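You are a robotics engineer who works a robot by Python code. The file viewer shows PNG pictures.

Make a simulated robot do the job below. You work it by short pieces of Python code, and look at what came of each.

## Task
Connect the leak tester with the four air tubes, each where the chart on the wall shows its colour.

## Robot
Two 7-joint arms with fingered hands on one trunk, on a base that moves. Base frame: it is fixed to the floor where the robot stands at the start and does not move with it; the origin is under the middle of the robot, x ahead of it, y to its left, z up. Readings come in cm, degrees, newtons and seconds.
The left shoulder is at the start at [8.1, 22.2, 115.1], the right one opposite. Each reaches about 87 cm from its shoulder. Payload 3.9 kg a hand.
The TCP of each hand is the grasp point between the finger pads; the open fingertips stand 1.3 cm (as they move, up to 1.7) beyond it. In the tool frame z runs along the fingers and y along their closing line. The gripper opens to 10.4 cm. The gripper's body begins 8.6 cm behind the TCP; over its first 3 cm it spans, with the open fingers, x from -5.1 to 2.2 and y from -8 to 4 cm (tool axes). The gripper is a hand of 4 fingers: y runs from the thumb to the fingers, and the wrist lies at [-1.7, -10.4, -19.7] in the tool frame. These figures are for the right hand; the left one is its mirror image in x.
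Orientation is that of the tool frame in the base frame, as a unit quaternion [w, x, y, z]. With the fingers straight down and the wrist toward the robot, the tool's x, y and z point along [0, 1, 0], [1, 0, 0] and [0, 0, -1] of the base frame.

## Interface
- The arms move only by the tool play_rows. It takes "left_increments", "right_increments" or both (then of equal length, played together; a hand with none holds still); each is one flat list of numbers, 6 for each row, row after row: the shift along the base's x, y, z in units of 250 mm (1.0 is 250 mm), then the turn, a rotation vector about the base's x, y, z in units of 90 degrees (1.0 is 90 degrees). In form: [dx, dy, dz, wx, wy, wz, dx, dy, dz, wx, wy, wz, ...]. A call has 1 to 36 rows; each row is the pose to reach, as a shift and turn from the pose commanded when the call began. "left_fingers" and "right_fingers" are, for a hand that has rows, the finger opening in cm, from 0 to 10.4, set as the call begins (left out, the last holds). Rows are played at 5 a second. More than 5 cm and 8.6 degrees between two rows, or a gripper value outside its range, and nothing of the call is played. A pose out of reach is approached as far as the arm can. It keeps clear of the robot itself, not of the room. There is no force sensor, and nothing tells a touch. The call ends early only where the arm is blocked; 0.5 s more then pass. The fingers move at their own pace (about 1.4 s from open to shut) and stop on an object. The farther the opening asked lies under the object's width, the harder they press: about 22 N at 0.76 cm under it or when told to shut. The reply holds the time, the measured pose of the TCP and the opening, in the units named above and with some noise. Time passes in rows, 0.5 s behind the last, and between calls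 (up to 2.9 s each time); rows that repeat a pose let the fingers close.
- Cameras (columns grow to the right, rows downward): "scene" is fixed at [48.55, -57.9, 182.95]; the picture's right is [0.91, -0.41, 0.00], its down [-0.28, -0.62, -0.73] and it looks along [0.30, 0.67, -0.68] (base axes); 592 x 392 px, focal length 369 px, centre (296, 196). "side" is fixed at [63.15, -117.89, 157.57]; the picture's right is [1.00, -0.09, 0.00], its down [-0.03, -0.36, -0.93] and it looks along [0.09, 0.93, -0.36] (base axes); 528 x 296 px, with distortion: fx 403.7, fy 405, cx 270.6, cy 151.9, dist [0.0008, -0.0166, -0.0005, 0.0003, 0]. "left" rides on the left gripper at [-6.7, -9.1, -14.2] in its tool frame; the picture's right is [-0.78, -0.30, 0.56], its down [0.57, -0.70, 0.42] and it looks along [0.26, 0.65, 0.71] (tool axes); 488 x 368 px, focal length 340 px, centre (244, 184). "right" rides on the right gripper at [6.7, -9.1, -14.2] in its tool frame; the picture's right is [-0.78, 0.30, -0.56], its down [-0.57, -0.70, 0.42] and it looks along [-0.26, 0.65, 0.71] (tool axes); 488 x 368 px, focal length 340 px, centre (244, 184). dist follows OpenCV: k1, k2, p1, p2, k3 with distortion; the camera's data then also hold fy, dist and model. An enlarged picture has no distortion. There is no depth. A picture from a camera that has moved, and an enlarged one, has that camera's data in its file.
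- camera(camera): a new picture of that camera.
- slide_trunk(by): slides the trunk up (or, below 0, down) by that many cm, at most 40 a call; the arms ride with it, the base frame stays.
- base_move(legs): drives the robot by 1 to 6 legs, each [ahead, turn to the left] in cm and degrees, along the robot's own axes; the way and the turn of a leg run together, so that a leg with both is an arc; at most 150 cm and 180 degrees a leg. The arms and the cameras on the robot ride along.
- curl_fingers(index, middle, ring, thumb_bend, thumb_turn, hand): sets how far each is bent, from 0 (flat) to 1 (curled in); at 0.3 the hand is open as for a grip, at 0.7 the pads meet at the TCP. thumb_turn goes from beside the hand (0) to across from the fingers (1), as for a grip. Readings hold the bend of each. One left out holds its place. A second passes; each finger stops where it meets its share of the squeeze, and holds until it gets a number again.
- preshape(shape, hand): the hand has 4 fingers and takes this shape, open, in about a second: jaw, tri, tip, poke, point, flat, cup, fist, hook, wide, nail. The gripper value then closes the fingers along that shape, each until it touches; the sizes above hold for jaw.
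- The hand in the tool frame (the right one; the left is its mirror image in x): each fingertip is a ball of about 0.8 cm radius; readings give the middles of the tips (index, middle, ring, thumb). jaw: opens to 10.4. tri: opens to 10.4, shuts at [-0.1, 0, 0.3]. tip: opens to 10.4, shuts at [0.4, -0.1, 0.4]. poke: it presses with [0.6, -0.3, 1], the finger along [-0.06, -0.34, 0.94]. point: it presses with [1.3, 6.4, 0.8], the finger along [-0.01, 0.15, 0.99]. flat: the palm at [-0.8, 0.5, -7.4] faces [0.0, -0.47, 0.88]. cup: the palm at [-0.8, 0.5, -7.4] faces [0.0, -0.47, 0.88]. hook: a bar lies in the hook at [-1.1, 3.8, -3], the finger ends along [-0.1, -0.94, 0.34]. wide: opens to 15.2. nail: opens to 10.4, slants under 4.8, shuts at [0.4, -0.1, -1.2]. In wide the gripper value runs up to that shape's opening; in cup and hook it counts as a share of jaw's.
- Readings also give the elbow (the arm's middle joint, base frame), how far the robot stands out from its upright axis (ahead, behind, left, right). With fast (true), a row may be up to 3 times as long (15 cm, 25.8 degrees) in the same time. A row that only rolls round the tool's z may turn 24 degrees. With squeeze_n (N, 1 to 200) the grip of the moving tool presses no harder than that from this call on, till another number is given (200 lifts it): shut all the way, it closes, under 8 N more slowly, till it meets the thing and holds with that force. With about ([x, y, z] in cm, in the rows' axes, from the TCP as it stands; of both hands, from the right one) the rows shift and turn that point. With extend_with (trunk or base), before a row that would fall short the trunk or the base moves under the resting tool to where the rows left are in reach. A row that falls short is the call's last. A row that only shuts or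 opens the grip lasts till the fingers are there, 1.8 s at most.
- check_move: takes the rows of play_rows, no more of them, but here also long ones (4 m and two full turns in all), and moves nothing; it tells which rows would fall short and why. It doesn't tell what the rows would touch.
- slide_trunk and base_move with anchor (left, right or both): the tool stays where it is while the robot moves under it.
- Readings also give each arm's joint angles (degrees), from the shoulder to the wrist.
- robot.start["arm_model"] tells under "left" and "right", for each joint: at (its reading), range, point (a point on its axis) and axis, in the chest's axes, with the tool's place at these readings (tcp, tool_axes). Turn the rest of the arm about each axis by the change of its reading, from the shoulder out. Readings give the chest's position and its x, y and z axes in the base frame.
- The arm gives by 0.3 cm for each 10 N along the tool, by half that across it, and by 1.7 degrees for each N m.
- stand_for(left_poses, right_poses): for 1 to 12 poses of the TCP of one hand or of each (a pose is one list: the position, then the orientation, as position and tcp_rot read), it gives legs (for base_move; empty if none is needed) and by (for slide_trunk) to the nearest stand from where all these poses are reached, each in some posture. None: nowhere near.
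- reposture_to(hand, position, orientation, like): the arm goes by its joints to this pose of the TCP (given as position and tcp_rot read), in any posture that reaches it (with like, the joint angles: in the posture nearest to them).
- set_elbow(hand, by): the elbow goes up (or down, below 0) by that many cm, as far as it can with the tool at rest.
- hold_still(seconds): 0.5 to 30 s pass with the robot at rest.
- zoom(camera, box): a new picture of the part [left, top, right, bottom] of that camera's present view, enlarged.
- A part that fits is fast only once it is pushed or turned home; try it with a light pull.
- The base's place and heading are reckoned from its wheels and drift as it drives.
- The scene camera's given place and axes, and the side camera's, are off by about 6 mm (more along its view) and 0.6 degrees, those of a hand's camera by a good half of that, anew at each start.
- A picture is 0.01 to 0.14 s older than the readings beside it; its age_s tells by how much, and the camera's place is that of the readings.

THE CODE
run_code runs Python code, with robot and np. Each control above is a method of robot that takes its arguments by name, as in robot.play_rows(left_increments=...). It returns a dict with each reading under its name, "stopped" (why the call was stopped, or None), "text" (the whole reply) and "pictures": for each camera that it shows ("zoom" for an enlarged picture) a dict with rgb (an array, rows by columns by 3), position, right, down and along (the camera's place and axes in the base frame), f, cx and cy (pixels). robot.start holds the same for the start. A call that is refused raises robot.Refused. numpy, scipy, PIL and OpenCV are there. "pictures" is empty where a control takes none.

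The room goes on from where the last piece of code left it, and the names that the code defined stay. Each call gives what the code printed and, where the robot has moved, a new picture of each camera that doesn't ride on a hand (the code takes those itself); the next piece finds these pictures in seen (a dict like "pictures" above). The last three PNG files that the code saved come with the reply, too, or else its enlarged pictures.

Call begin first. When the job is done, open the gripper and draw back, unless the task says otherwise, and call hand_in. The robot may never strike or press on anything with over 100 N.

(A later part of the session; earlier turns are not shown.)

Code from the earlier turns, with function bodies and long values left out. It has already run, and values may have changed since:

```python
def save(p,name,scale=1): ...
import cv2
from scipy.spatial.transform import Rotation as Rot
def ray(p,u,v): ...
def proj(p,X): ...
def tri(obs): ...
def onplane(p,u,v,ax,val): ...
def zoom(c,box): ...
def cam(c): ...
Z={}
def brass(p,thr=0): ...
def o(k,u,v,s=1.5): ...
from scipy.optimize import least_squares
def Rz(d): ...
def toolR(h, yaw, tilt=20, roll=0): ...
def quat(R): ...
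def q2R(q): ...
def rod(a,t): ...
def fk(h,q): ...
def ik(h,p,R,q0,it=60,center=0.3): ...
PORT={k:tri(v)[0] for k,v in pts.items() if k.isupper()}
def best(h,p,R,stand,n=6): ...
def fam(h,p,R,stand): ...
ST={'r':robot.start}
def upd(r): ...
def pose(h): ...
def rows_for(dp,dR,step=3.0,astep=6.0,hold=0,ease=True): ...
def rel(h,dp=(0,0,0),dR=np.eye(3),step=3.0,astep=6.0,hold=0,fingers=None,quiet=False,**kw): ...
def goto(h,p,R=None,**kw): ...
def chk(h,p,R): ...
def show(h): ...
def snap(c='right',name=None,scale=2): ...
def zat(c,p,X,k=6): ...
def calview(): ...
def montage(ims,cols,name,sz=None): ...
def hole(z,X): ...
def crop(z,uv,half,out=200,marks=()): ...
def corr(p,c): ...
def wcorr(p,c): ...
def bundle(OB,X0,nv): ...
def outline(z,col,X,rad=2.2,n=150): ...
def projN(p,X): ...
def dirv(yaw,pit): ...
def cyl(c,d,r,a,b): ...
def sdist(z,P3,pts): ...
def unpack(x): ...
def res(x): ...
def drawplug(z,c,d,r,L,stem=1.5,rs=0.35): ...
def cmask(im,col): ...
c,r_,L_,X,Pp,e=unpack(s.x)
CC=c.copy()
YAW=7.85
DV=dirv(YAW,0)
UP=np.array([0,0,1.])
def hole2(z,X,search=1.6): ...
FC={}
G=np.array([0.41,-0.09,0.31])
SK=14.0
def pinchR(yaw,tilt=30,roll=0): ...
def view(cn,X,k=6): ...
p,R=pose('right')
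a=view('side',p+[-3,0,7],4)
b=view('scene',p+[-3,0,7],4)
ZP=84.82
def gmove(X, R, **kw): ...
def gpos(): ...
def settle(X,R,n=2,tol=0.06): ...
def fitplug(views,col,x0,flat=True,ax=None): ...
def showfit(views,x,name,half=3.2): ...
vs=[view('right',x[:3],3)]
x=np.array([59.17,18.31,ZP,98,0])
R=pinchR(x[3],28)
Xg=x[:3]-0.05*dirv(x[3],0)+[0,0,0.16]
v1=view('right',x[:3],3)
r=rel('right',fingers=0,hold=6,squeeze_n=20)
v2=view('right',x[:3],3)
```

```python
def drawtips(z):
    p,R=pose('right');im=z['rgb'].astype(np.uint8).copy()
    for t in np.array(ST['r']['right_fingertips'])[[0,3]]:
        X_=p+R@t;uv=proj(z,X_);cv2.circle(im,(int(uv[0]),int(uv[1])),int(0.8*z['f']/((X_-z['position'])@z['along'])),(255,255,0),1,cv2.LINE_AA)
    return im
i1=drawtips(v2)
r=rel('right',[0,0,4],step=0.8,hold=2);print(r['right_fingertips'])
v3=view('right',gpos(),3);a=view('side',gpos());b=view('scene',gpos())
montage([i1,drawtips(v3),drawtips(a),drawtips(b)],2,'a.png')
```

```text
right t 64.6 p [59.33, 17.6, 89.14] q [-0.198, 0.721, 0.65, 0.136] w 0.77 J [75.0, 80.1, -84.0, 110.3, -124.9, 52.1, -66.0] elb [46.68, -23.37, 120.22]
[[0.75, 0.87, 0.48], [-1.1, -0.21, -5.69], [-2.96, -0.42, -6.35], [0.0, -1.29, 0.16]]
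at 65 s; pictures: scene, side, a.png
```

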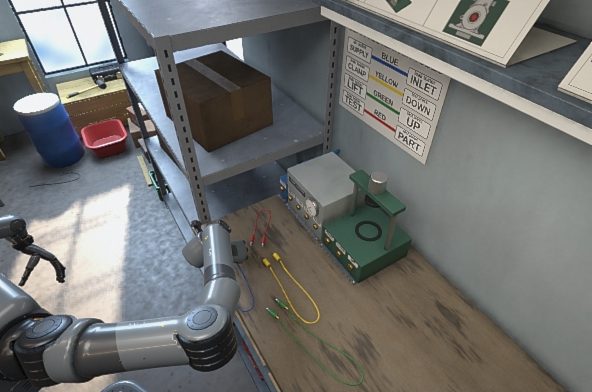

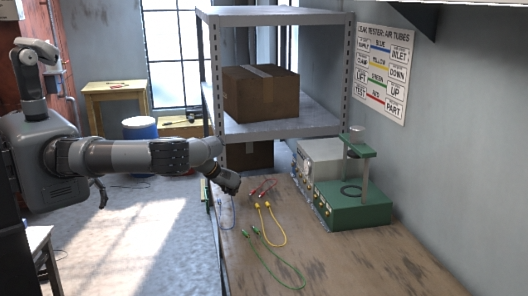

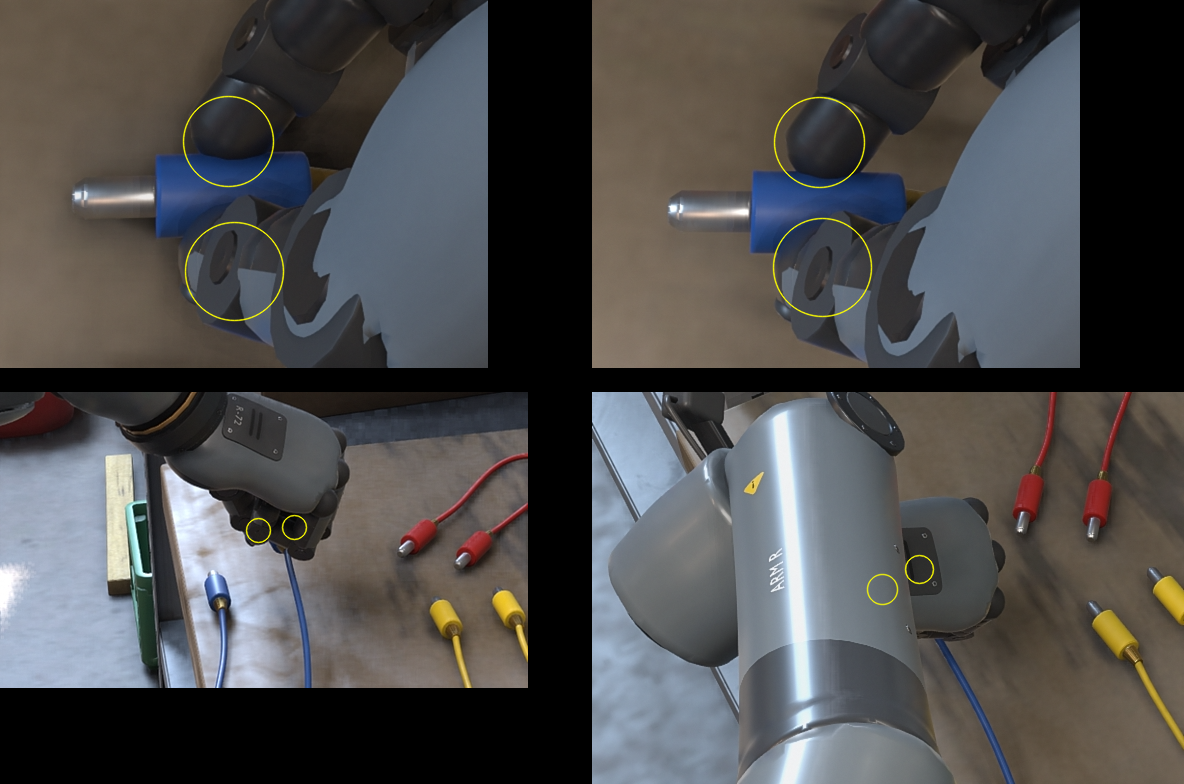

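```python
R=pinchR(15,28,0)
chk('right',[64,16,96],R)
gmove([62,18,94],pose('right')[1],step=2)
r=gmove([65,17,96],R,hold=2,step=2);print(r['right_fingertips'])
vs=[view('right',gpos(),3),view('side',gpos()),view('scene',gpos())]
x=fitplug(vs,'b',np.r_[gpos()-[0,0,0.3],22,0],flat=False);print(x,x[:3]-gpos());showfit(vs,x,'a.png')
x1=fitplug(vs[:1],'b',x,flat=False);print(x1)
p,R=pose('right')
for t in np.array(r['right_fingertips'])[[0,3]]:print(p+R@t-x[:3])
```

```text
every row is in reach
right fingertips at the last pose, as now bent (base frame): [[64.8, 15.3, 95.8], [60.3, 15.6, 100.4], [58.3, 15.8, 100.2], [63.9, 17.4, 95.9]]
right t 65.9 p [62.0, 17.55, 94.21] q [-0.198, 0.722, 0.649, 0.136] w 0.77 J [78.9, 82.7, -82.6, 106.5, -115.8, 52.4, -75.4] elb [46.09, -24.21, 122.0]
right t 69.7 p [64.61, 16.88, 95.92] q [-0.062, 0.97, 0.007, 0.235] w 0.03 J [88.1, 51.1, -84.3, 76.2, -110.7, 107.3, -7.5] elb [48.34, -8.41, 120.84]
[[0.57, -0.48, 0.04], [-1.03, -0.24, -5.39], [-3.03, -0.58, -6.26], [-0.36, 0.31, -0.03]]
Traceback (most recent call last):
  File "code28", line 7, in <module>
    x=fitplug(vs,'b',np.r_[gpos()-[0,0,0.3],22,0],flat=False);print(x,x[:3]-gpos());showfit(vs,x,'a.png')
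  File "code25", line 25, in fitplug
    for s in (0.5,0.15,0.03): x=least_squares(f,x,args=(s,),x_scale=[1,1,1,20,20]).x
                                ~~~~~~~~~~~~~^^^^^^^^^^^^^^^^^^^^^^^^^^^^^^^^^^^^^
  File "code25", line 23, in f
    return np.concatenate(R_)
           ~~~~~~~~~~~~~~^^^^
ValueError: need at least one array to concatenate
at 70 s; pictures: scene, side, 189_zoom.png, 191_zoom.png, 193_zoom.png
```

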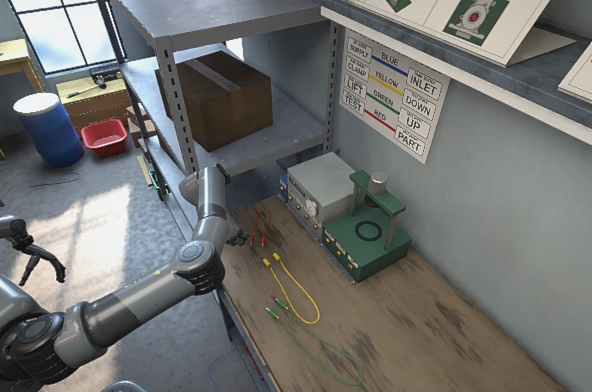

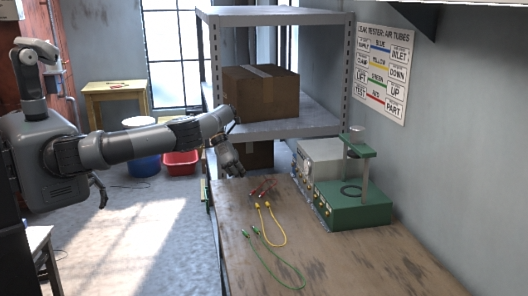

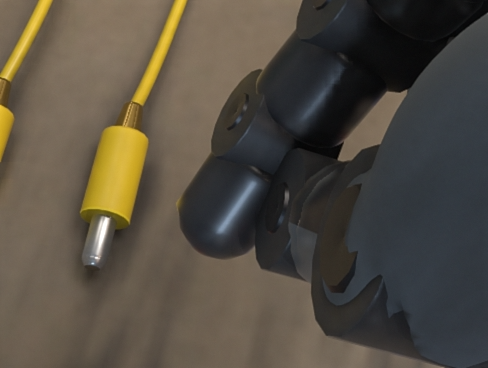

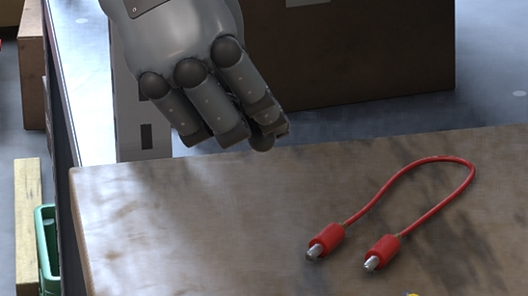

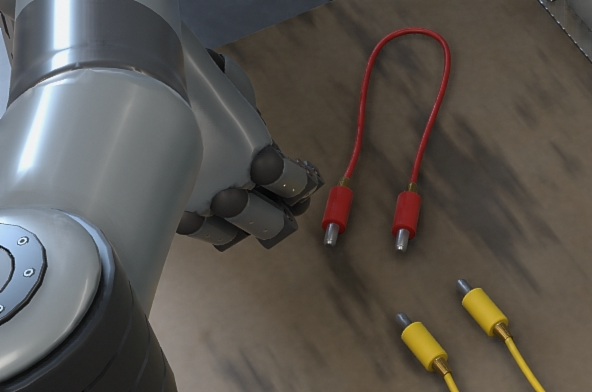

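```python
z=corr(zoom('scene',[170,312,290,392]),FC['scene']);save(z,'a.png',1.5);Z['fl']=z
print(onplane(z,0,0,2,0.5),onplane(z,592,0,2,0.5),onplane(z,0,392,2,0.5),onplane(z,592,392,2,0.5))
```

```text
[27.63 64.49  0.5 ] [87.76 38.14  0.5 ] [20.59 23.2   0.5 ] [71.78  0.73  0.5 ]
at 70 s; pictures: a.png
```

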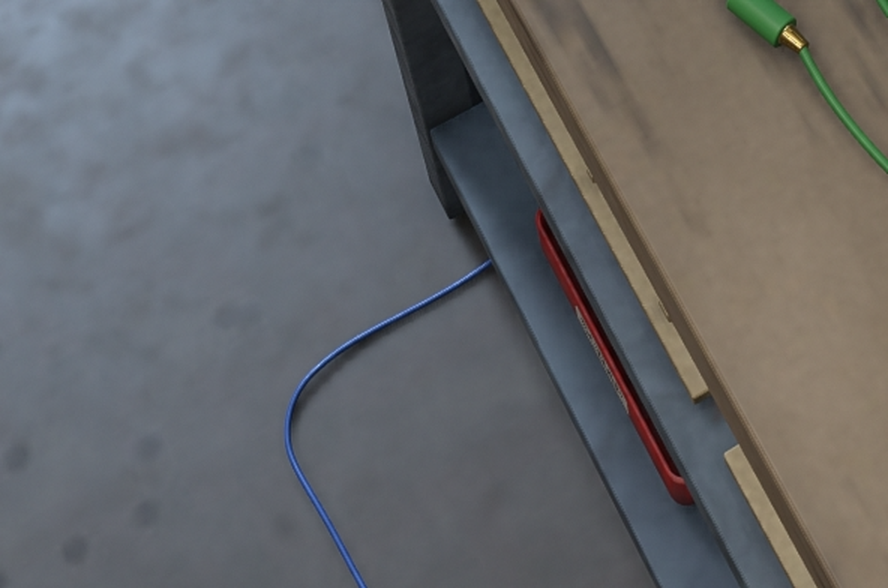

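```python
R=Rz(10)@q2R([-0.073, 0.702, 0.587, -0.397]);R=Rot.from_euler('y',-12,degrees=True).as_matrix()@R
chk('left',[20,36,55],R)
goto('left',[20,36,55],R)
Z['lb']=cam('left');save(Z['lb'],'a.png',2);print({k:v for k,v in Z['lb'].items() if k!='rgb'})
for uv in [(490,265),(330,358),(288,430),(362,586),(452,217)]:print(onplane(Z['fl'],uv[0]/1.5,uv[1]/1.5,2,0.2))
```

```text
every row is in reach
left fingertips at the last pose, as now bent (base frame): [[25.3, 33.9, 53.1], [25.2, 35.9, 51.8], [25.3, 38.1, 50.9], [14.5, 37.0, 57.3]]
left t 72.4 p [19.84, 36.06, 55.01] q [0.027, 0.688, 0.645, -0.333] w 10.36 J [9.8, 36.7, -40.8, 81.8, 70.6, -61.5, -13.3] elb [-10.36, 39.25, 91.78]
{'position': array([18.14, 38.37, 73.02]), 'right': array([-0.46, -0.88,  0.07]), 'down': array([-0.84,  0.41, -0.34]), 'along': array([ 0.27, -0.21, -0.94]), 'f': 339.8, 'cx': 244.0, 'cy': 184.0, 'age_s': 0.043}
[54.93 30.89  0.2 ]
[43.26 29.09  0.2 ]
[39.54 25.6   0.2 ]
[41.47 14.28  0.2 ]
[53.51 35.23  0.2 ]
at 72 s; pictures: scene, side, a.png
```

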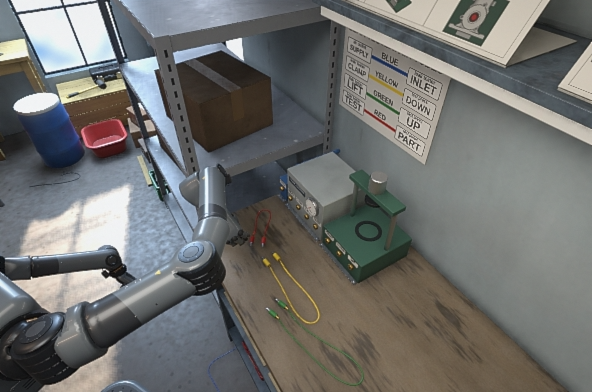

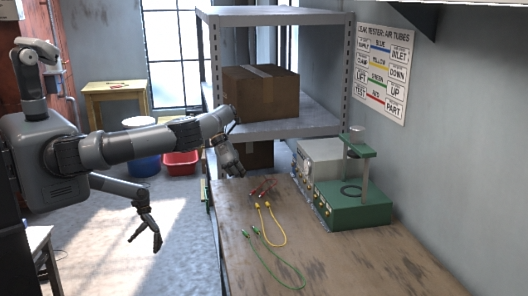

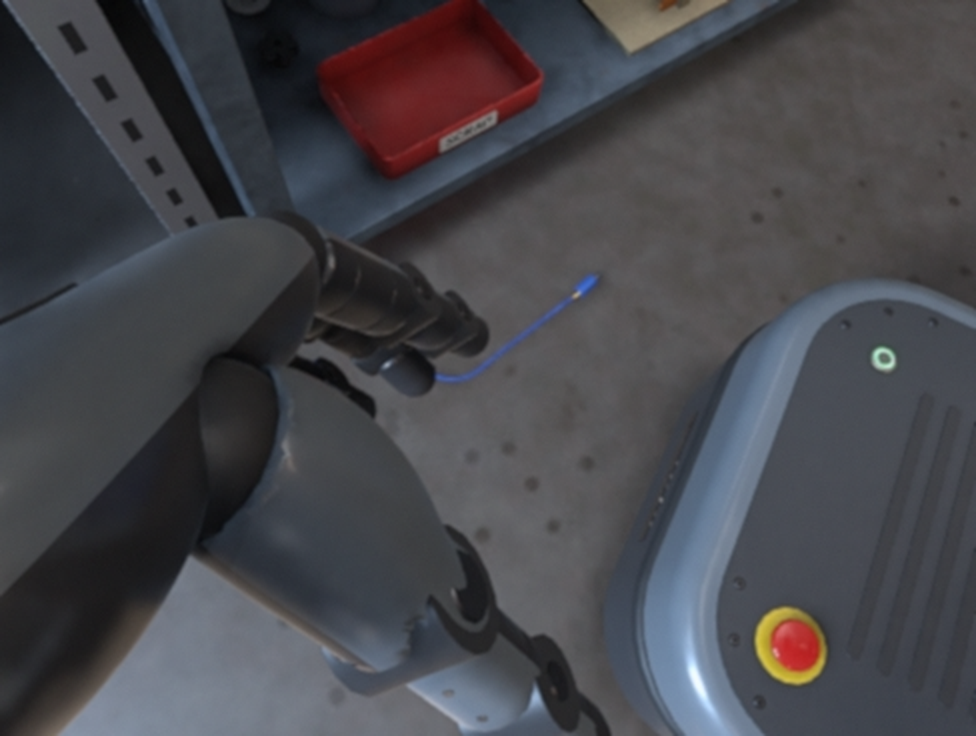

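```python
Z['lbz']=zoom('left',[253,113,334,174]);XF=onplane(Z['lb'],293.5,142.5,2,0.7);print(XF)
upd(robot.preshape(shape='jaw',hand='right'))
R=toolR('right',88,-15,0)
chk('right',[66,8,98],R)
goto('right',[66,8,98],R)
ims=[]
for s,w in (('jaw',1.3),('nail',3),('nail',1.3),('tip',1.3)):
    upd(robot.preshape(shape=s,hand='right'))
    r=rel('right',fingers=w,hold=3,quiet=True);print(s,r['right_gripper_width'],r['right_fingertips'])
    a=view('side',gpos()+[0,0,2]);a['rgb']=drawtips(a);ims.append(crop(a,proj(a,gpos()+[0,0,2.5]),90,450))
montage(ims,2,'a.png')
```

```text
[43.27  6.49  0.7 ]
every row is in reach
right fingertips at the last pose, as now bent (base frame): [[71.6, 9.0, 97.3], [71.7, 6.7, 97.8], [71.5, 4.5, 98.8], [59.8, 8.4, 97.8]]
right t 77.4 p [65.75, 7.93, 97.88] q [0.091, 0.711, 0.691, -0.095] w 9.89 J [97.2, 76.6, -95.1, 96.4, -112.1, 83.9, -106.5] elb [46.89, -20.01, 126.18]
jaw 1.23 [[0.79, 1.39, 0.39], [-1.09, 1.42, 0.4], [-3.14, 1.3, 0.1], [0.02, -1.57, 0.36]]
nail 3.02 [[0.93, 2.24, -1.16], [-1.13, -0.27, -4.58], [-3.02, -0.69, -5.37], [0.14, -2.34, -1.45]]
nail 1.3 [[0.82, 1.42, -1.17], [-1.13, -0.27, -4.58], [-3.02, -0.69, -5.37], [-0.04, -1.5, -1.36]]
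tip 1.43 [[0.82, 1.41, 0.37], [-1.13, -0.27, -4.58], [-3.02, -0.69, -5.37], [-0.01, -1.59, 0.31]]
at 91 s; pictures: scene, side, a.png
```

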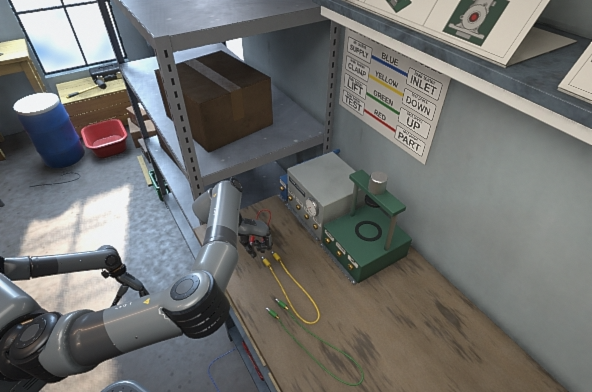

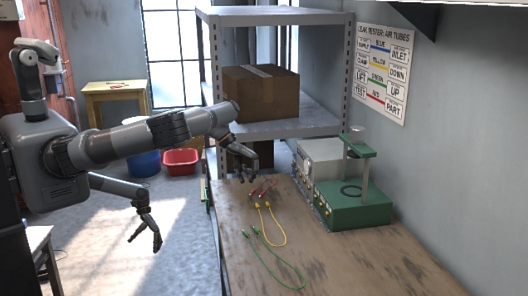

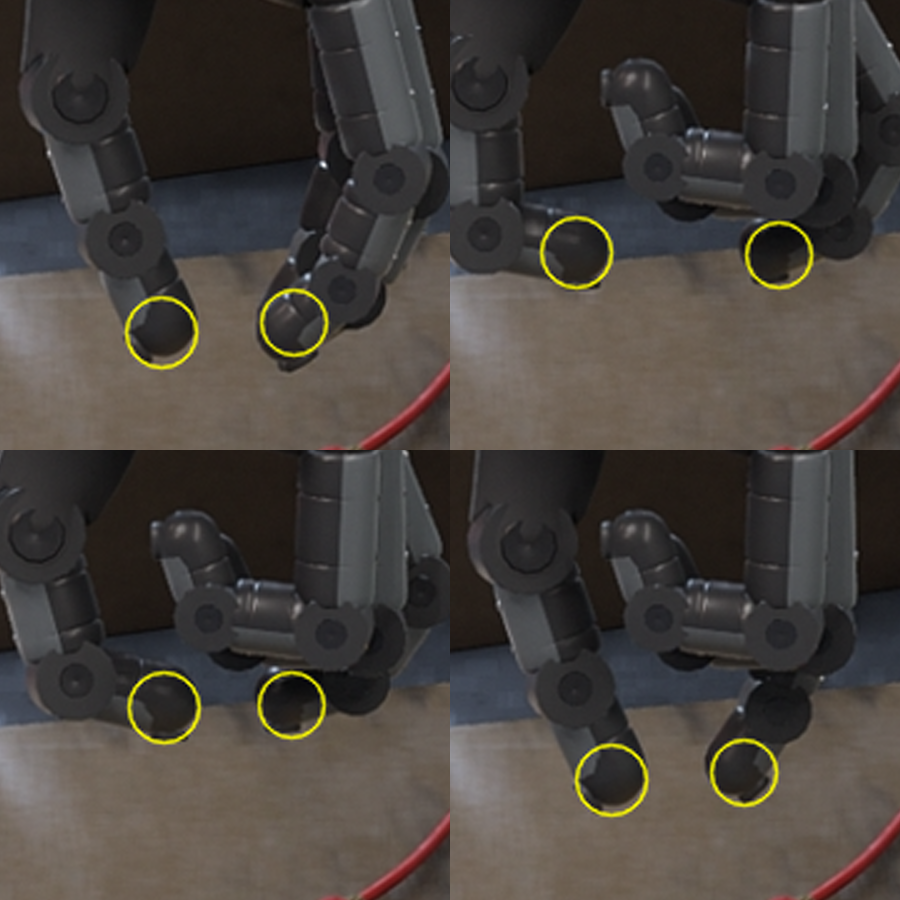

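```python
upd(robot.preshape(shape='nail',hand='right'))
r=rel('right',fingers=2.5,hold=3,quiet=True);print(r['right_fingertips'])
G=np.array([0.42,-0.04,-1.28])
def mkframe(yv):
    y=np.array(yv,float);y/=np.linalg.norm(y);z=np.array([0,0,1.]);z=z-y*(z@y);z/=np.linalg.norm(z);return np.c_[np.cross(y,z),y,z]
PF=mkframe([0.84,3.05,0.2])
def pinchR(yaw,tilt=15,roll=0): return toolR('right',yaw,tilt,roll)@PF.T
x=Pp['y1'].copy();R=pinchR(x[3],14)
gmove(x[:3]+[0,0,8],R);gmove(x[:3]+[0,0,3],R,hold=1)
vs=[view('right',x[:3],3)]
x=fitplug(vs,'y',x);print(x);showfit(vs,x,'a.png');snap(name='b.png',scale=1.5)
```

```text
[[0.92, 1.87, -1.26], [-1.13, -0.27, -4.58], [-3.02, -0.69, -5.37], [0.02, -2.02, -1.23]]
right t 96.3 p [73.2, 14.05, 91.53] q [-0.088, 0.725, 0.677, 0.09] w 2.5 J [82.9, 75.0, -90.8, 84.0, -111.8, 50.8, -96.2] elb [47.42, -20.53, 121.43]
right t 97.0 p [73.36, 13.95, 86.7] q [-0.089, 0.721, 0.681, 0.09] w 2.5 J [78.8, 72.1, -91.8, 82.0, -115.7, 46.5, -92.9] elb [47.9, -19.08, 119.95]
[ 73.3   13.97  84.82 101.91  -0.  ]
at 97 s; pictures: scene, side, a.png, b.png
```

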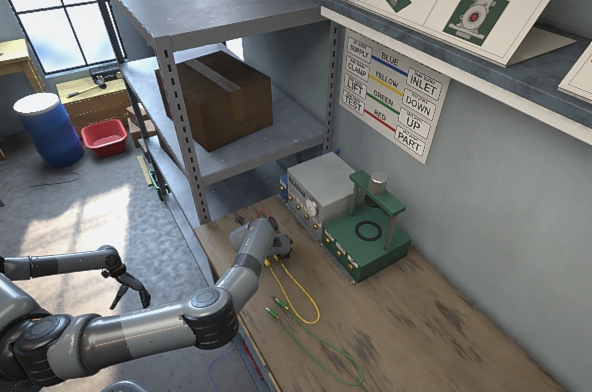

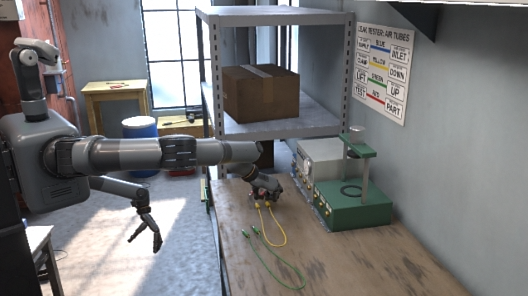

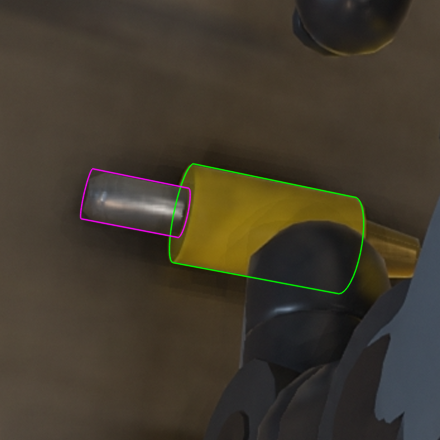

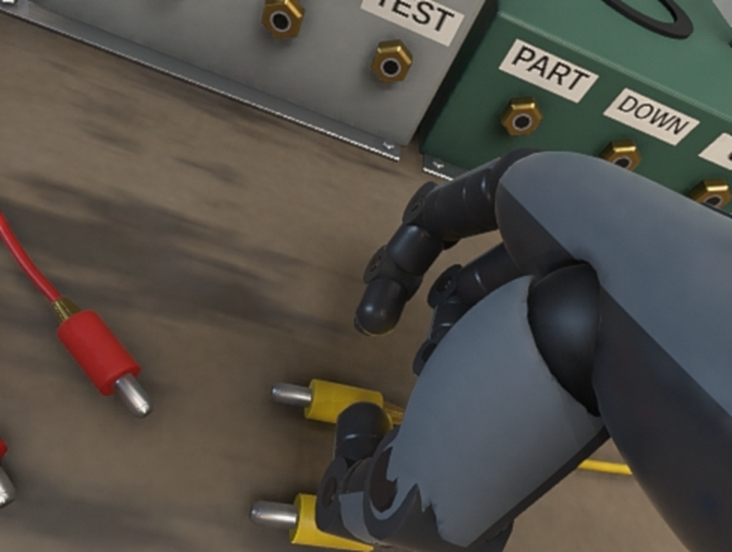

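```python
GN,PFN=G.copy(),PF.copy()
rel('right',[0,0,3])
upd(robot.preshape(shape='tip',hand='right'))
r=rel('right',fingers=2.6,hold=3,quiet=True);print(r['right_gripper_width'],r['right_fingertips'])
G=np.array([0.41,-0.09,0.33]);PF=mkframe([0.82,2.8,0.08])
xy1=x.copy();R=pinchR(x[3],25);Xg=x[:3].copy()
gmove(Xg+[0,0,3],R);gmove(Xg+[0,0,1],R,step=1);settle(Xg+[0,0,1],R,1)
for i in range(5):
    r=rel('right',[0,0,-0.5 if i==0 else -0.2],quiet=True);print(gpos(),r['right_fingertips'][0],r['right_fingertips'][3],r['chest position'])
v1=view('right',x[:3],3);save(v1,'a.png',2)
```

```text
right t 97.8 p [73.09, 13.87, 89.9] q [-0.089, 0.721, 0.681, 0.09] w 2.5 J [81.0, 74.5, -90.6, 83.9, -113.4, 49.2, -95.2] elb [47.54, -20.47, 120.64]
2.35 [[0.87, 1.99, 0.43], [-1.13, -0.27, -4.58], [-3.02, -0.69, -5.37], [0.0, -2.21, 0.33]]
right t 102.2 p [73.52, 13.51, 87.73] q [-0.175, 0.72, 0.66, 0.122] w 2.35 J [74.5, 76.7, -89.0, 81.3, -105.1, 37.7, -98.0] elb [47.26, -22.21, 119.03]
right t 102.9 p [73.42, 13.26, 85.69] q [-0.181, 0.716, 0.662, 0.122] w 2.35 J [72.5, 75.6, -89.3, 80.0, -105.2, 35.1, -98.2] elb [47.47, -22.12, 118.23]
G err [-0.23 -0.06  0.04]
[73.37 14.08 85.3 ] [0.87, 1.99, 0.43] [0.0, -2.21, 0.33] [-0.06, 0.02, 115.07]
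[73.34 14.14 85.24] [0.87, 1.99, 0.43] [0.0, -2.21, 0.33] [-0.06, 0.02, 115.07]
[73.41 14.07 85.15] [0.87, 1.99, 0.43] [0.0, -2.21, 0.33] [-0.09, -0.0, 115.08]
[73.37 14.07 85.14] [0.87, 1.99, 0.43] [0.0, -2.21, 0.33] [0.0, 0.04, 115.08]
[73.45 14.07 85.12] [0.76, 1.88, 0.4] [0.01, -2.15, 0.2] [0.01, 0.04, 115.07]
at 106 s; pictures: scene, side, a.png
```

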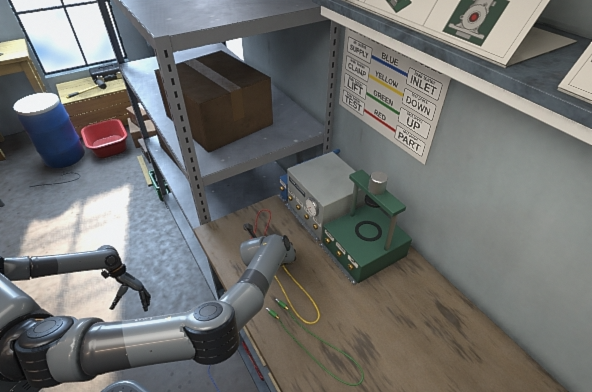

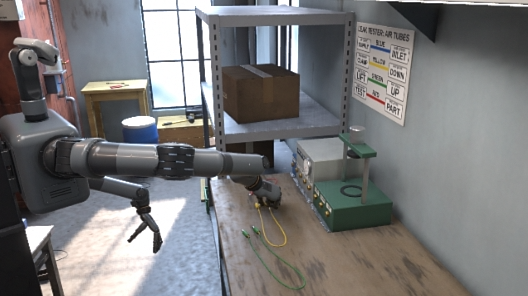

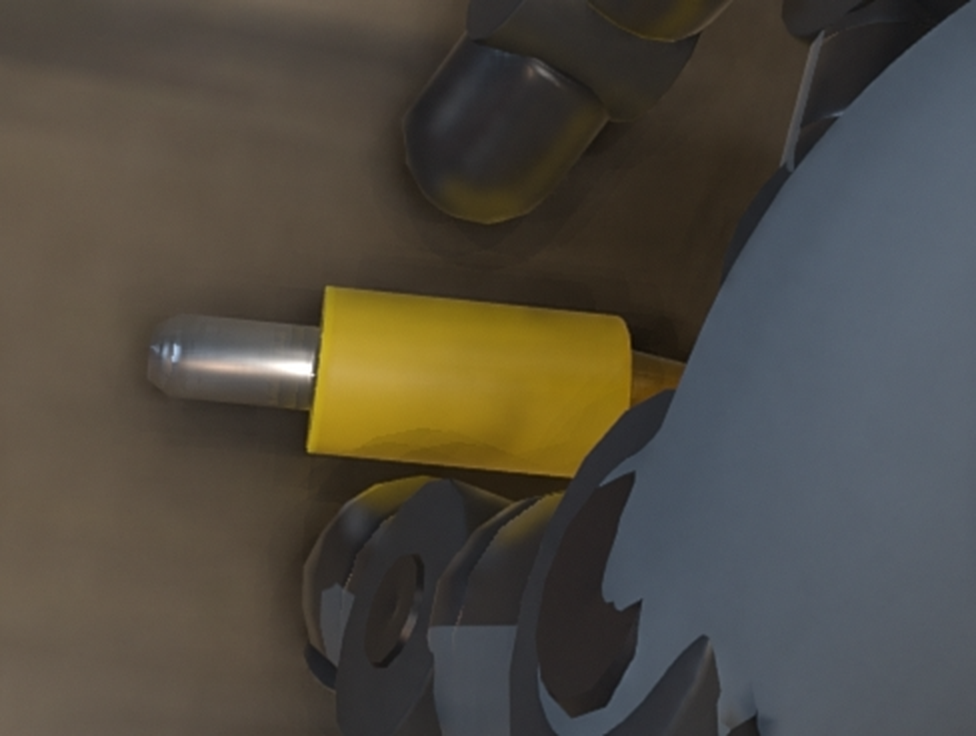

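```python
rel('right',[0,0,0.45],quiet=True);print(gpos())
r=rel('right',fingers=0,hold=8,squeeze_n=4);print(gpos(),r['right_fingertips'],r['right_bend'])
v1=view('right',gpos(),3)
r=rel('right',[0,0,0.6],step=0.3);r=rel('right',[3.5,0.5,0],step=0.7);print(r['right_fingertips'])
v2=view('right',gpos(),3)
r=upd(robot.hold_still(seconds=8));print(r['right_gripper_width'],r['right_fingertips'])
v3=view('right',gpos(),3)
montage([drawtips(v) for v in (v3,)]+[v1['rgb'],v2['rgb']],3,'a.png')
```

```text
[73.39 14.17 85.16]
right t 108.6 p [73.3, 13.69, 85.25] q [-0.178, 0.719, 0.66, 0.125] w 0.78 J [72.4, 74.8, -89.3, 80.1, -107.6, 35.4, -95.6] elb [47.84, -21.69, 117.87]
[73.23 14.21 85.13] [[0.83, 1.18, 0.35], [-1.12, -0.27, -5.32], [-3.05, -0.72, -5.97], [-0.02, -1.23, 0.32]] [0.67, 0.97, 0.99, 0.68, 1.0]
right t 109.3 p [73.42, 13.63, 85.63] q [-0.177, 0.72, 0.66, 0.126] w 0.78 J [72.7, 75.3, -89.1, 80.5, -107.3, 35.8, -95.9] elb [47.29, -22.18, 118.22]
right t 111.0 p [76.77, 14.09, 85.72] q [-0.178, 0.719, 0.661, 0.125] w 0.88 J [73.3, 70.6, -90.7, 70.1, -98.8, 33.6, -105.5] elb [48.25, -19.63, 117.34]
[[0.77, 1.23, 0.43], [-1.07, -0.28, -5.41], [-2.98, -0.6, -6.08], [0.12, -1.17, 0.27]]
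0.43 [[0.81, 1.07, 0.48], [-1.14, -0.3, -5.18], [-3.05, -0.6, -5.92], [-0.01, -1.38, 0.32]]
at 119 s; pictures: scene, side, a.png
```

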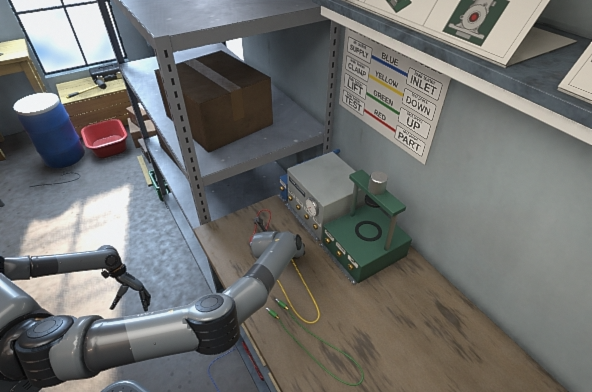

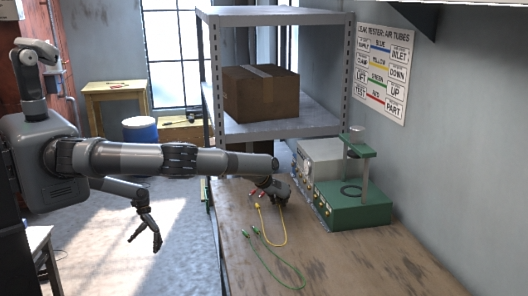

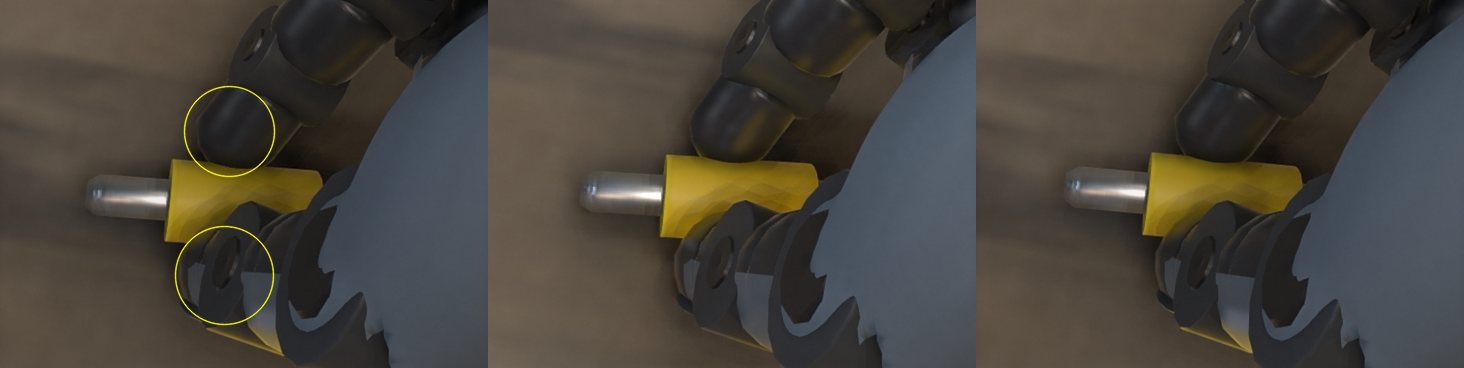

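```python
GT,PFT=G.copy(),PF.copy()
rel('right',[0,0,-0.45],step=0.3,quiet=True);rel('right',fingers=3,hold=3,quiet=True);xg=gpos();rel('right',[0,0,4],step=1)
upd(robot.preshape(shape='nail',hand='right'));G,PF=GN.copy(),mkframe([0.86,3.05,0.1])
r=rel('right',fingers=2.6,hold=3,quiet=True);print(r['right_gripper_width'],r['right_fingertips'])
R=pinchR(102,12);gmove([xg[0],xg[1],ZP+3.5],R,hold=1)
vs=[view('right',[xg[0],xg[1],ZP],3)]
x=fitplug(vs,'y',[xg[0],xg[1],ZP,102,0]);print(x);showfit(vs,x,'a.png')
R=pinchR(x[3],12);Xg=x[:3].copy()
gmove(Xg+[0,0,1.3],R,step=1);settle(Xg+[0,0,1.3],R,1)
for i in range(5):
    r=rel('right',[0,0,-0.7 if i==0 else -0.2],quiet=True);print(gpos(),r['right_fingertips'][0],r['right_fingertips'][3])
v1=view('right',x[:3],3);save(v1,'b.png',1.5);save(view('side',x[:3]),'c.png',1.5)
```

```text
right t 123.0 p [76.91, 13.95, 89.2] q [-0.177, 0.719, 0.66, 0.126] w 3.14 J [75.5, 73.4, -89.2, 72.3, -97.4, 37.0, -107.1] elb [47.52, -20.55, 118.77]
2.66 [[0.86, 2.01, -1.19], [-1.06, -0.33, -4.61], [-3.07, -0.68, -5.42], [0.13, -2.24, -1.22]]
right t 127.5 p [76.79, 14.49, 87.09] q [-0.084, 0.728, 0.677, 0.067] w 2.66 J [79.9, 66.6, -92.9, 69.4, -107.0, 46.5, -103.6] elb [48.64, -17.05, 118.72]
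[ 76.97  14.32  84.82 100.33  -0.01]
right t 128.5 p [76.96, 14.08, 84.75] q [-0.078, 0.734, 0.671, 0.067] w 2.66 J [78.2, 64.7, -93.6, 67.6, -109.0, 45.5, -101.3] elb [48.82, -16.47, 117.91]
G err [-0.02  0.09  0.05]
[77.09 14.27 85.42] [0.86, 2.01, -1.19] [0.13, -2.24, -1.22]
[77.   14.28 85.29] [0.86, 2.01, -1.19] [0.13, -2.24, -1.22]
[76.96 14.46 84.99] [0.86, 2.01, -1.19] [0.13, -2.24, -1.22]
[77.04 14.31 84.95] [0.86, 2.01, -1.19] [0.13, -2.24, -1.22]
[77.03 14.46 84.82] [0.86, 2.01, -1.19] [0.13, -2.24, -1.22]
at 132 s; pictures: scene, side, a.png, b.png, c.png
```

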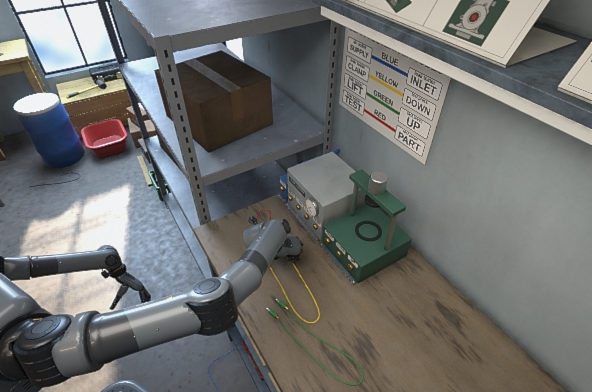

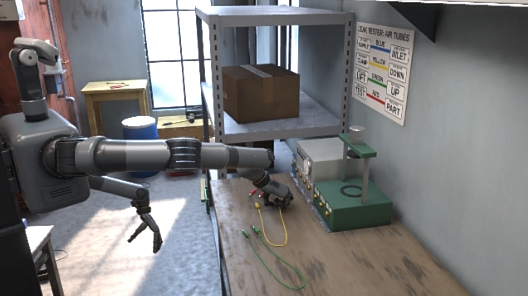

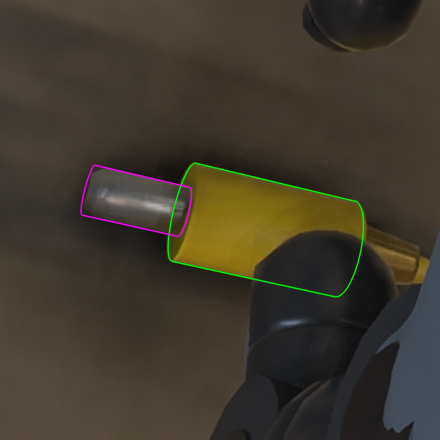

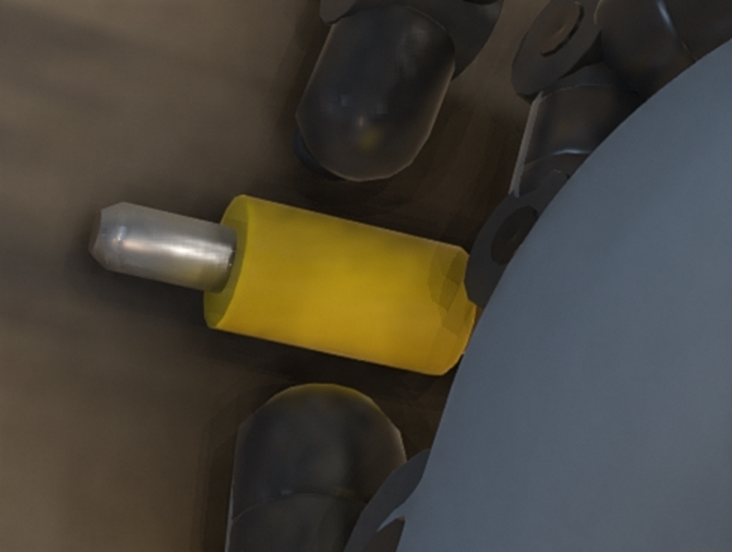

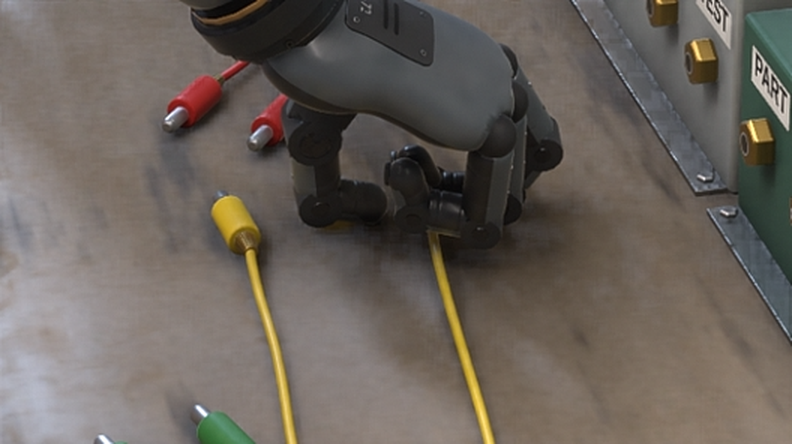

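```python
r=rel('right',fingers=0,hold=6,squeeze_n=5);print(gpos(),r['right_fingertips'],r['right_bend'])
v1=view('right',gpos(),3)
r=rel('right',[0,0,1.8],step=0.6);print(r['right_fingertips'])
v2=view('right',gpos(),3)
r=upd(robot.hold_still(seconds=8));print(r['right_gripper_width'],r['right_fingertips'])
v3=view('right',gpos(),3)
r=rel('right',fingers=0,hold=10,squeeze_n=12);print(r['right_fingertips'])
v4=view('right',gpos(),3)
r=upd(robot.hold_still(seconds=8));print(r['right_gripper_width'],r['right_fingertips'])
v5=view('right',gpos(),3)
montage([v['rgb'] for v in (v1,v2,v3,v4,v5)]+[drawtips(v5)],3,'a.png')
def intool(x):
    p,R=pose('right');return R.T@(x[:3]-p),R.T@dirv(*x[3:])
for v in (v2,v3,v4,v5):
    xx=fitplug([v],'y',np.r_[gpos(),100,0],flat=False);print(xx,intool(xx))
```

```text
right t 133.5 p [76.98, 14.32, 83.43] q [-0.079, 0.737, 0.668, 0.071] w 1.02 J [77.2, 63.5, -93.9, 66.8, -110.4, 44.4, -99.2] elb [48.79, -15.9, 117.25]
[76.98 14.46 84.77] [[0.88, 0.85, -1.26], [-1.12, -0.31, -5.28], [-3.03, -0.72, -6.11], [0.11, -1.62, -1.43]] [0.75, 0.97, 1.0, 0.5, 1.0]
right t 134.5 p [76.96, 14.2, 85.05] q [-0.08, 0.737, 0.667, 0.071] w 0.83 J [78.4, 64.7, -93.4, 68.0, -109.6, 45.8, -100.1] elb [48.64, -16.26, 118.25]
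[[0.82, 0.87, -1.17], [-1.15, -0.28, -5.27], [-2.99, -0.6, -6.1], [-0.03, -1.59, -1.31]]
0.84 [[0.82, 0.87, -1.17], [-1.15, -0.28, -5.27], [-2.97, -0.61, -5.9], [-0.06, -1.56, -1.52]]
right t 145.0 p [76.96, 14.24, 85.05] q [-0.079, 0.737, 0.668, 0.071] w 0.84 J [78.4, 64.7, -93.4, 67.9, -109.6, 45.7, -100.2] elb [48.64, -16.26, 118.25]
[[0.82, 0.9, -1.2], [-1.16, -0.35, -5.57], [-3.0, -0.54, -6.34], [0.07, -1.62, -1.33]]
0.74 [[0.85, 0.88, -1.07], [-1.16, -0.35, -5.57], [-3.0, -0.54, -6.34], [0.07, -1.52, -1.27]]
[ 76.72  14.3   86.27 102.9    2.09] (array([ 0.3 , -0.27, -1.18]), array([ 0.93, -0.32,  0.17]))
[ 76.73  14.33  86.26 103.18   2.37] (array([ 0.32, -0.27, -1.17]), array([ 0.93, -0.32,  0.17]))
[ 76.73  14.37  86.29 100.55   2.21] (array([ 0.36, -0.27, -1.19]), array([ 0.95, -0.28,  0.17]))
[ 76.76  14.35  86.23 101.97   2.54] (array([ 0.34, -0.24, -1.13]), array([ 0.94, -0.3 ,  0.16]))
at 153 s; pictures: scene, side, a.png
```

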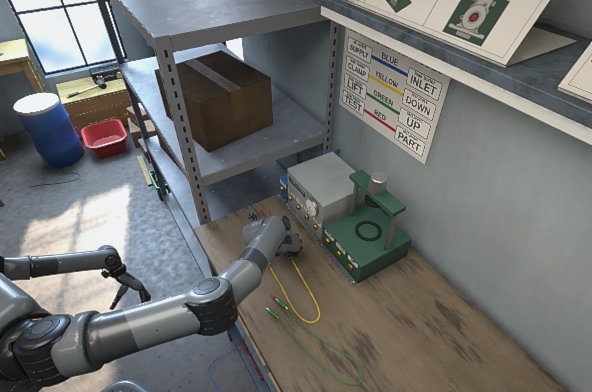

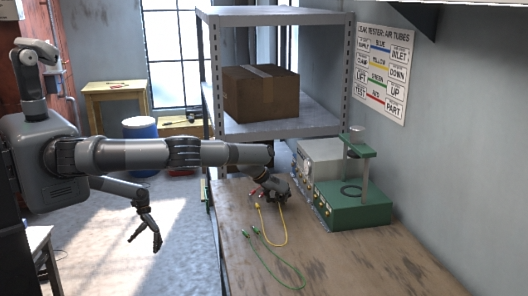

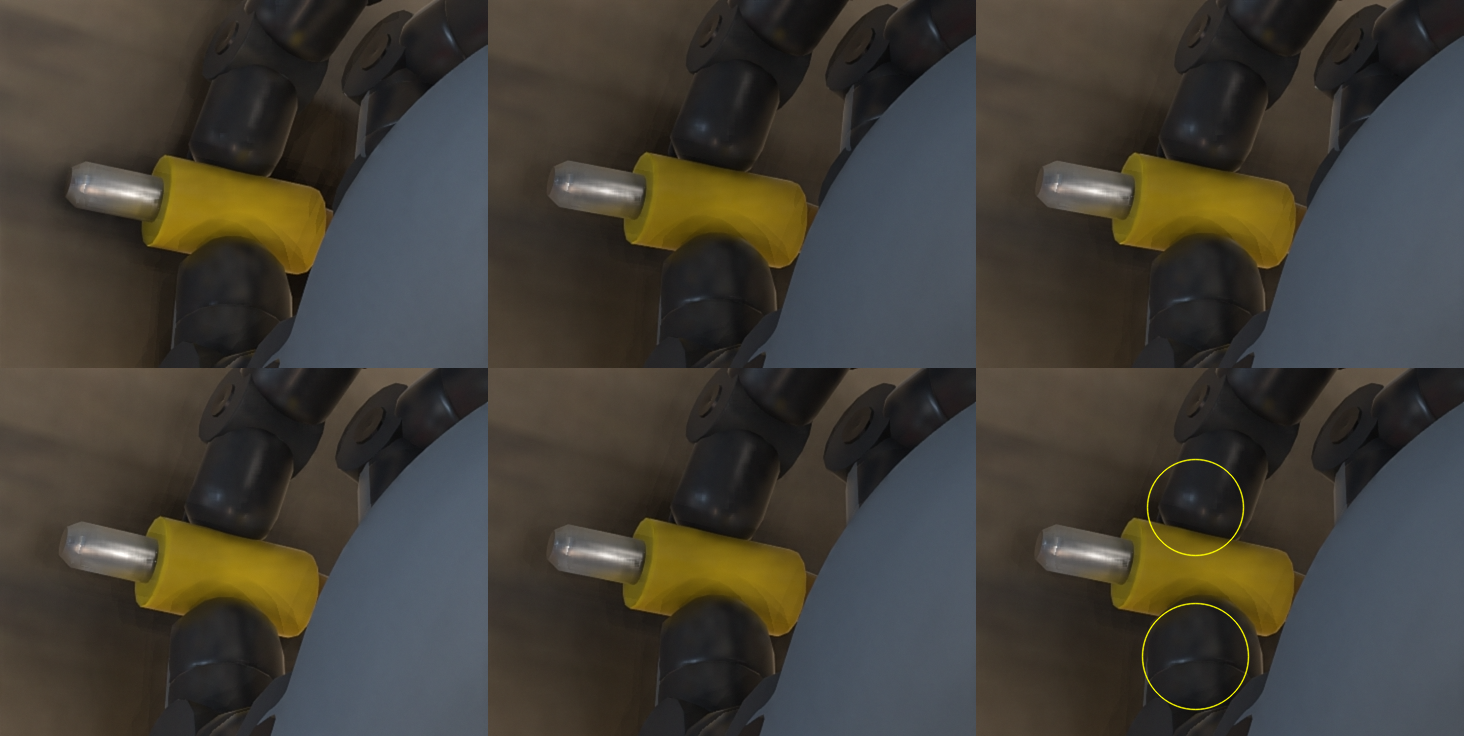

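```python
def plugR(d_tool,yaw,pit=0,roll=0):
    # tool rotation that points the held plug along yaw/pit; roll 0 = closing line level
    d=np.array(d_tool)/np.linalg.norm(d_tool);y=PF[:,1]-d*(PF[:,1]@d);y/=np.linalg.norm(y);A=np.c_[d,y,np.cross(d,y)]
    f=dirv(yaw,pit);yy=-dirv(yaw+90,0);B=np.c_[f,yy,np.cross(f,yy)]
    return Rot.from_rotvec(f*np.radians(roll)).as_matrix()@B@A.T
cT,dT=intool(xx)
rel('right',[-2,0,3],step=1)
R=plugR(dT,YAW,0,20)
chk('right',[72,12,90],R)
r=gmove([72,12,91],R,astep=4,hold=2);print(r['right_fingertips'])
vs=[view('right',gpos(),3),view('side',gpos()),view('scene',gpos())]
x=fitplug(vs,'y',np.r_[gpos(),YAW,0],flat=False);print(x,intool(x));showfit(vs,x,'a.png')
Z['prof']=view('side',gpos()+[0,0,8],4);save(Z['prof'],'b.png',2)
Z['prof2']=view('scene',gpos()+[0,0,8],4);save(Z['prof2'],'c.png',2)
```

```text
right t 154.2 p [75.07, 14.23, 88.12] q [-0.08, 0.737, 0.667, 0.072] w 0.74 J [81.3, 69.1, -93.0, 75.7, -110.7, 49.7, -97.4] elb [48.38, -18.15, 119.85]
every row is in reach
right fingertips at the last pose, as now bent (base frame): [[72.4, 10.6, 90.7], [70.2, 10.6, 95.3], [68.3, 11.0, 95.9], [72.1, 12.9, 91.7]]
right t 159.8 p [71.65, 12.34, 89.74] q [-0.171, 0.98, -0.097, 0.043] w 0.74 J [81.1, 54.2, -85.8, 50.8, -88.9, 93.9, -30.1] elb [49.12, -10.89, 117.97]
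[[0.85, 0.88, -1.07], [-1.16, -0.35, -5.57], [-3.0, -0.54, -6.34], [0.07, -1.52, -1.27]]
[71.84 12.12 90.82  9.12  1.33] (array([ 0.28, -0.2 , -1.06]), array([ 0.93, -0.33,  0.15]))
at 160 s; pictures: scene, side, a.png, b.png, c.png
```

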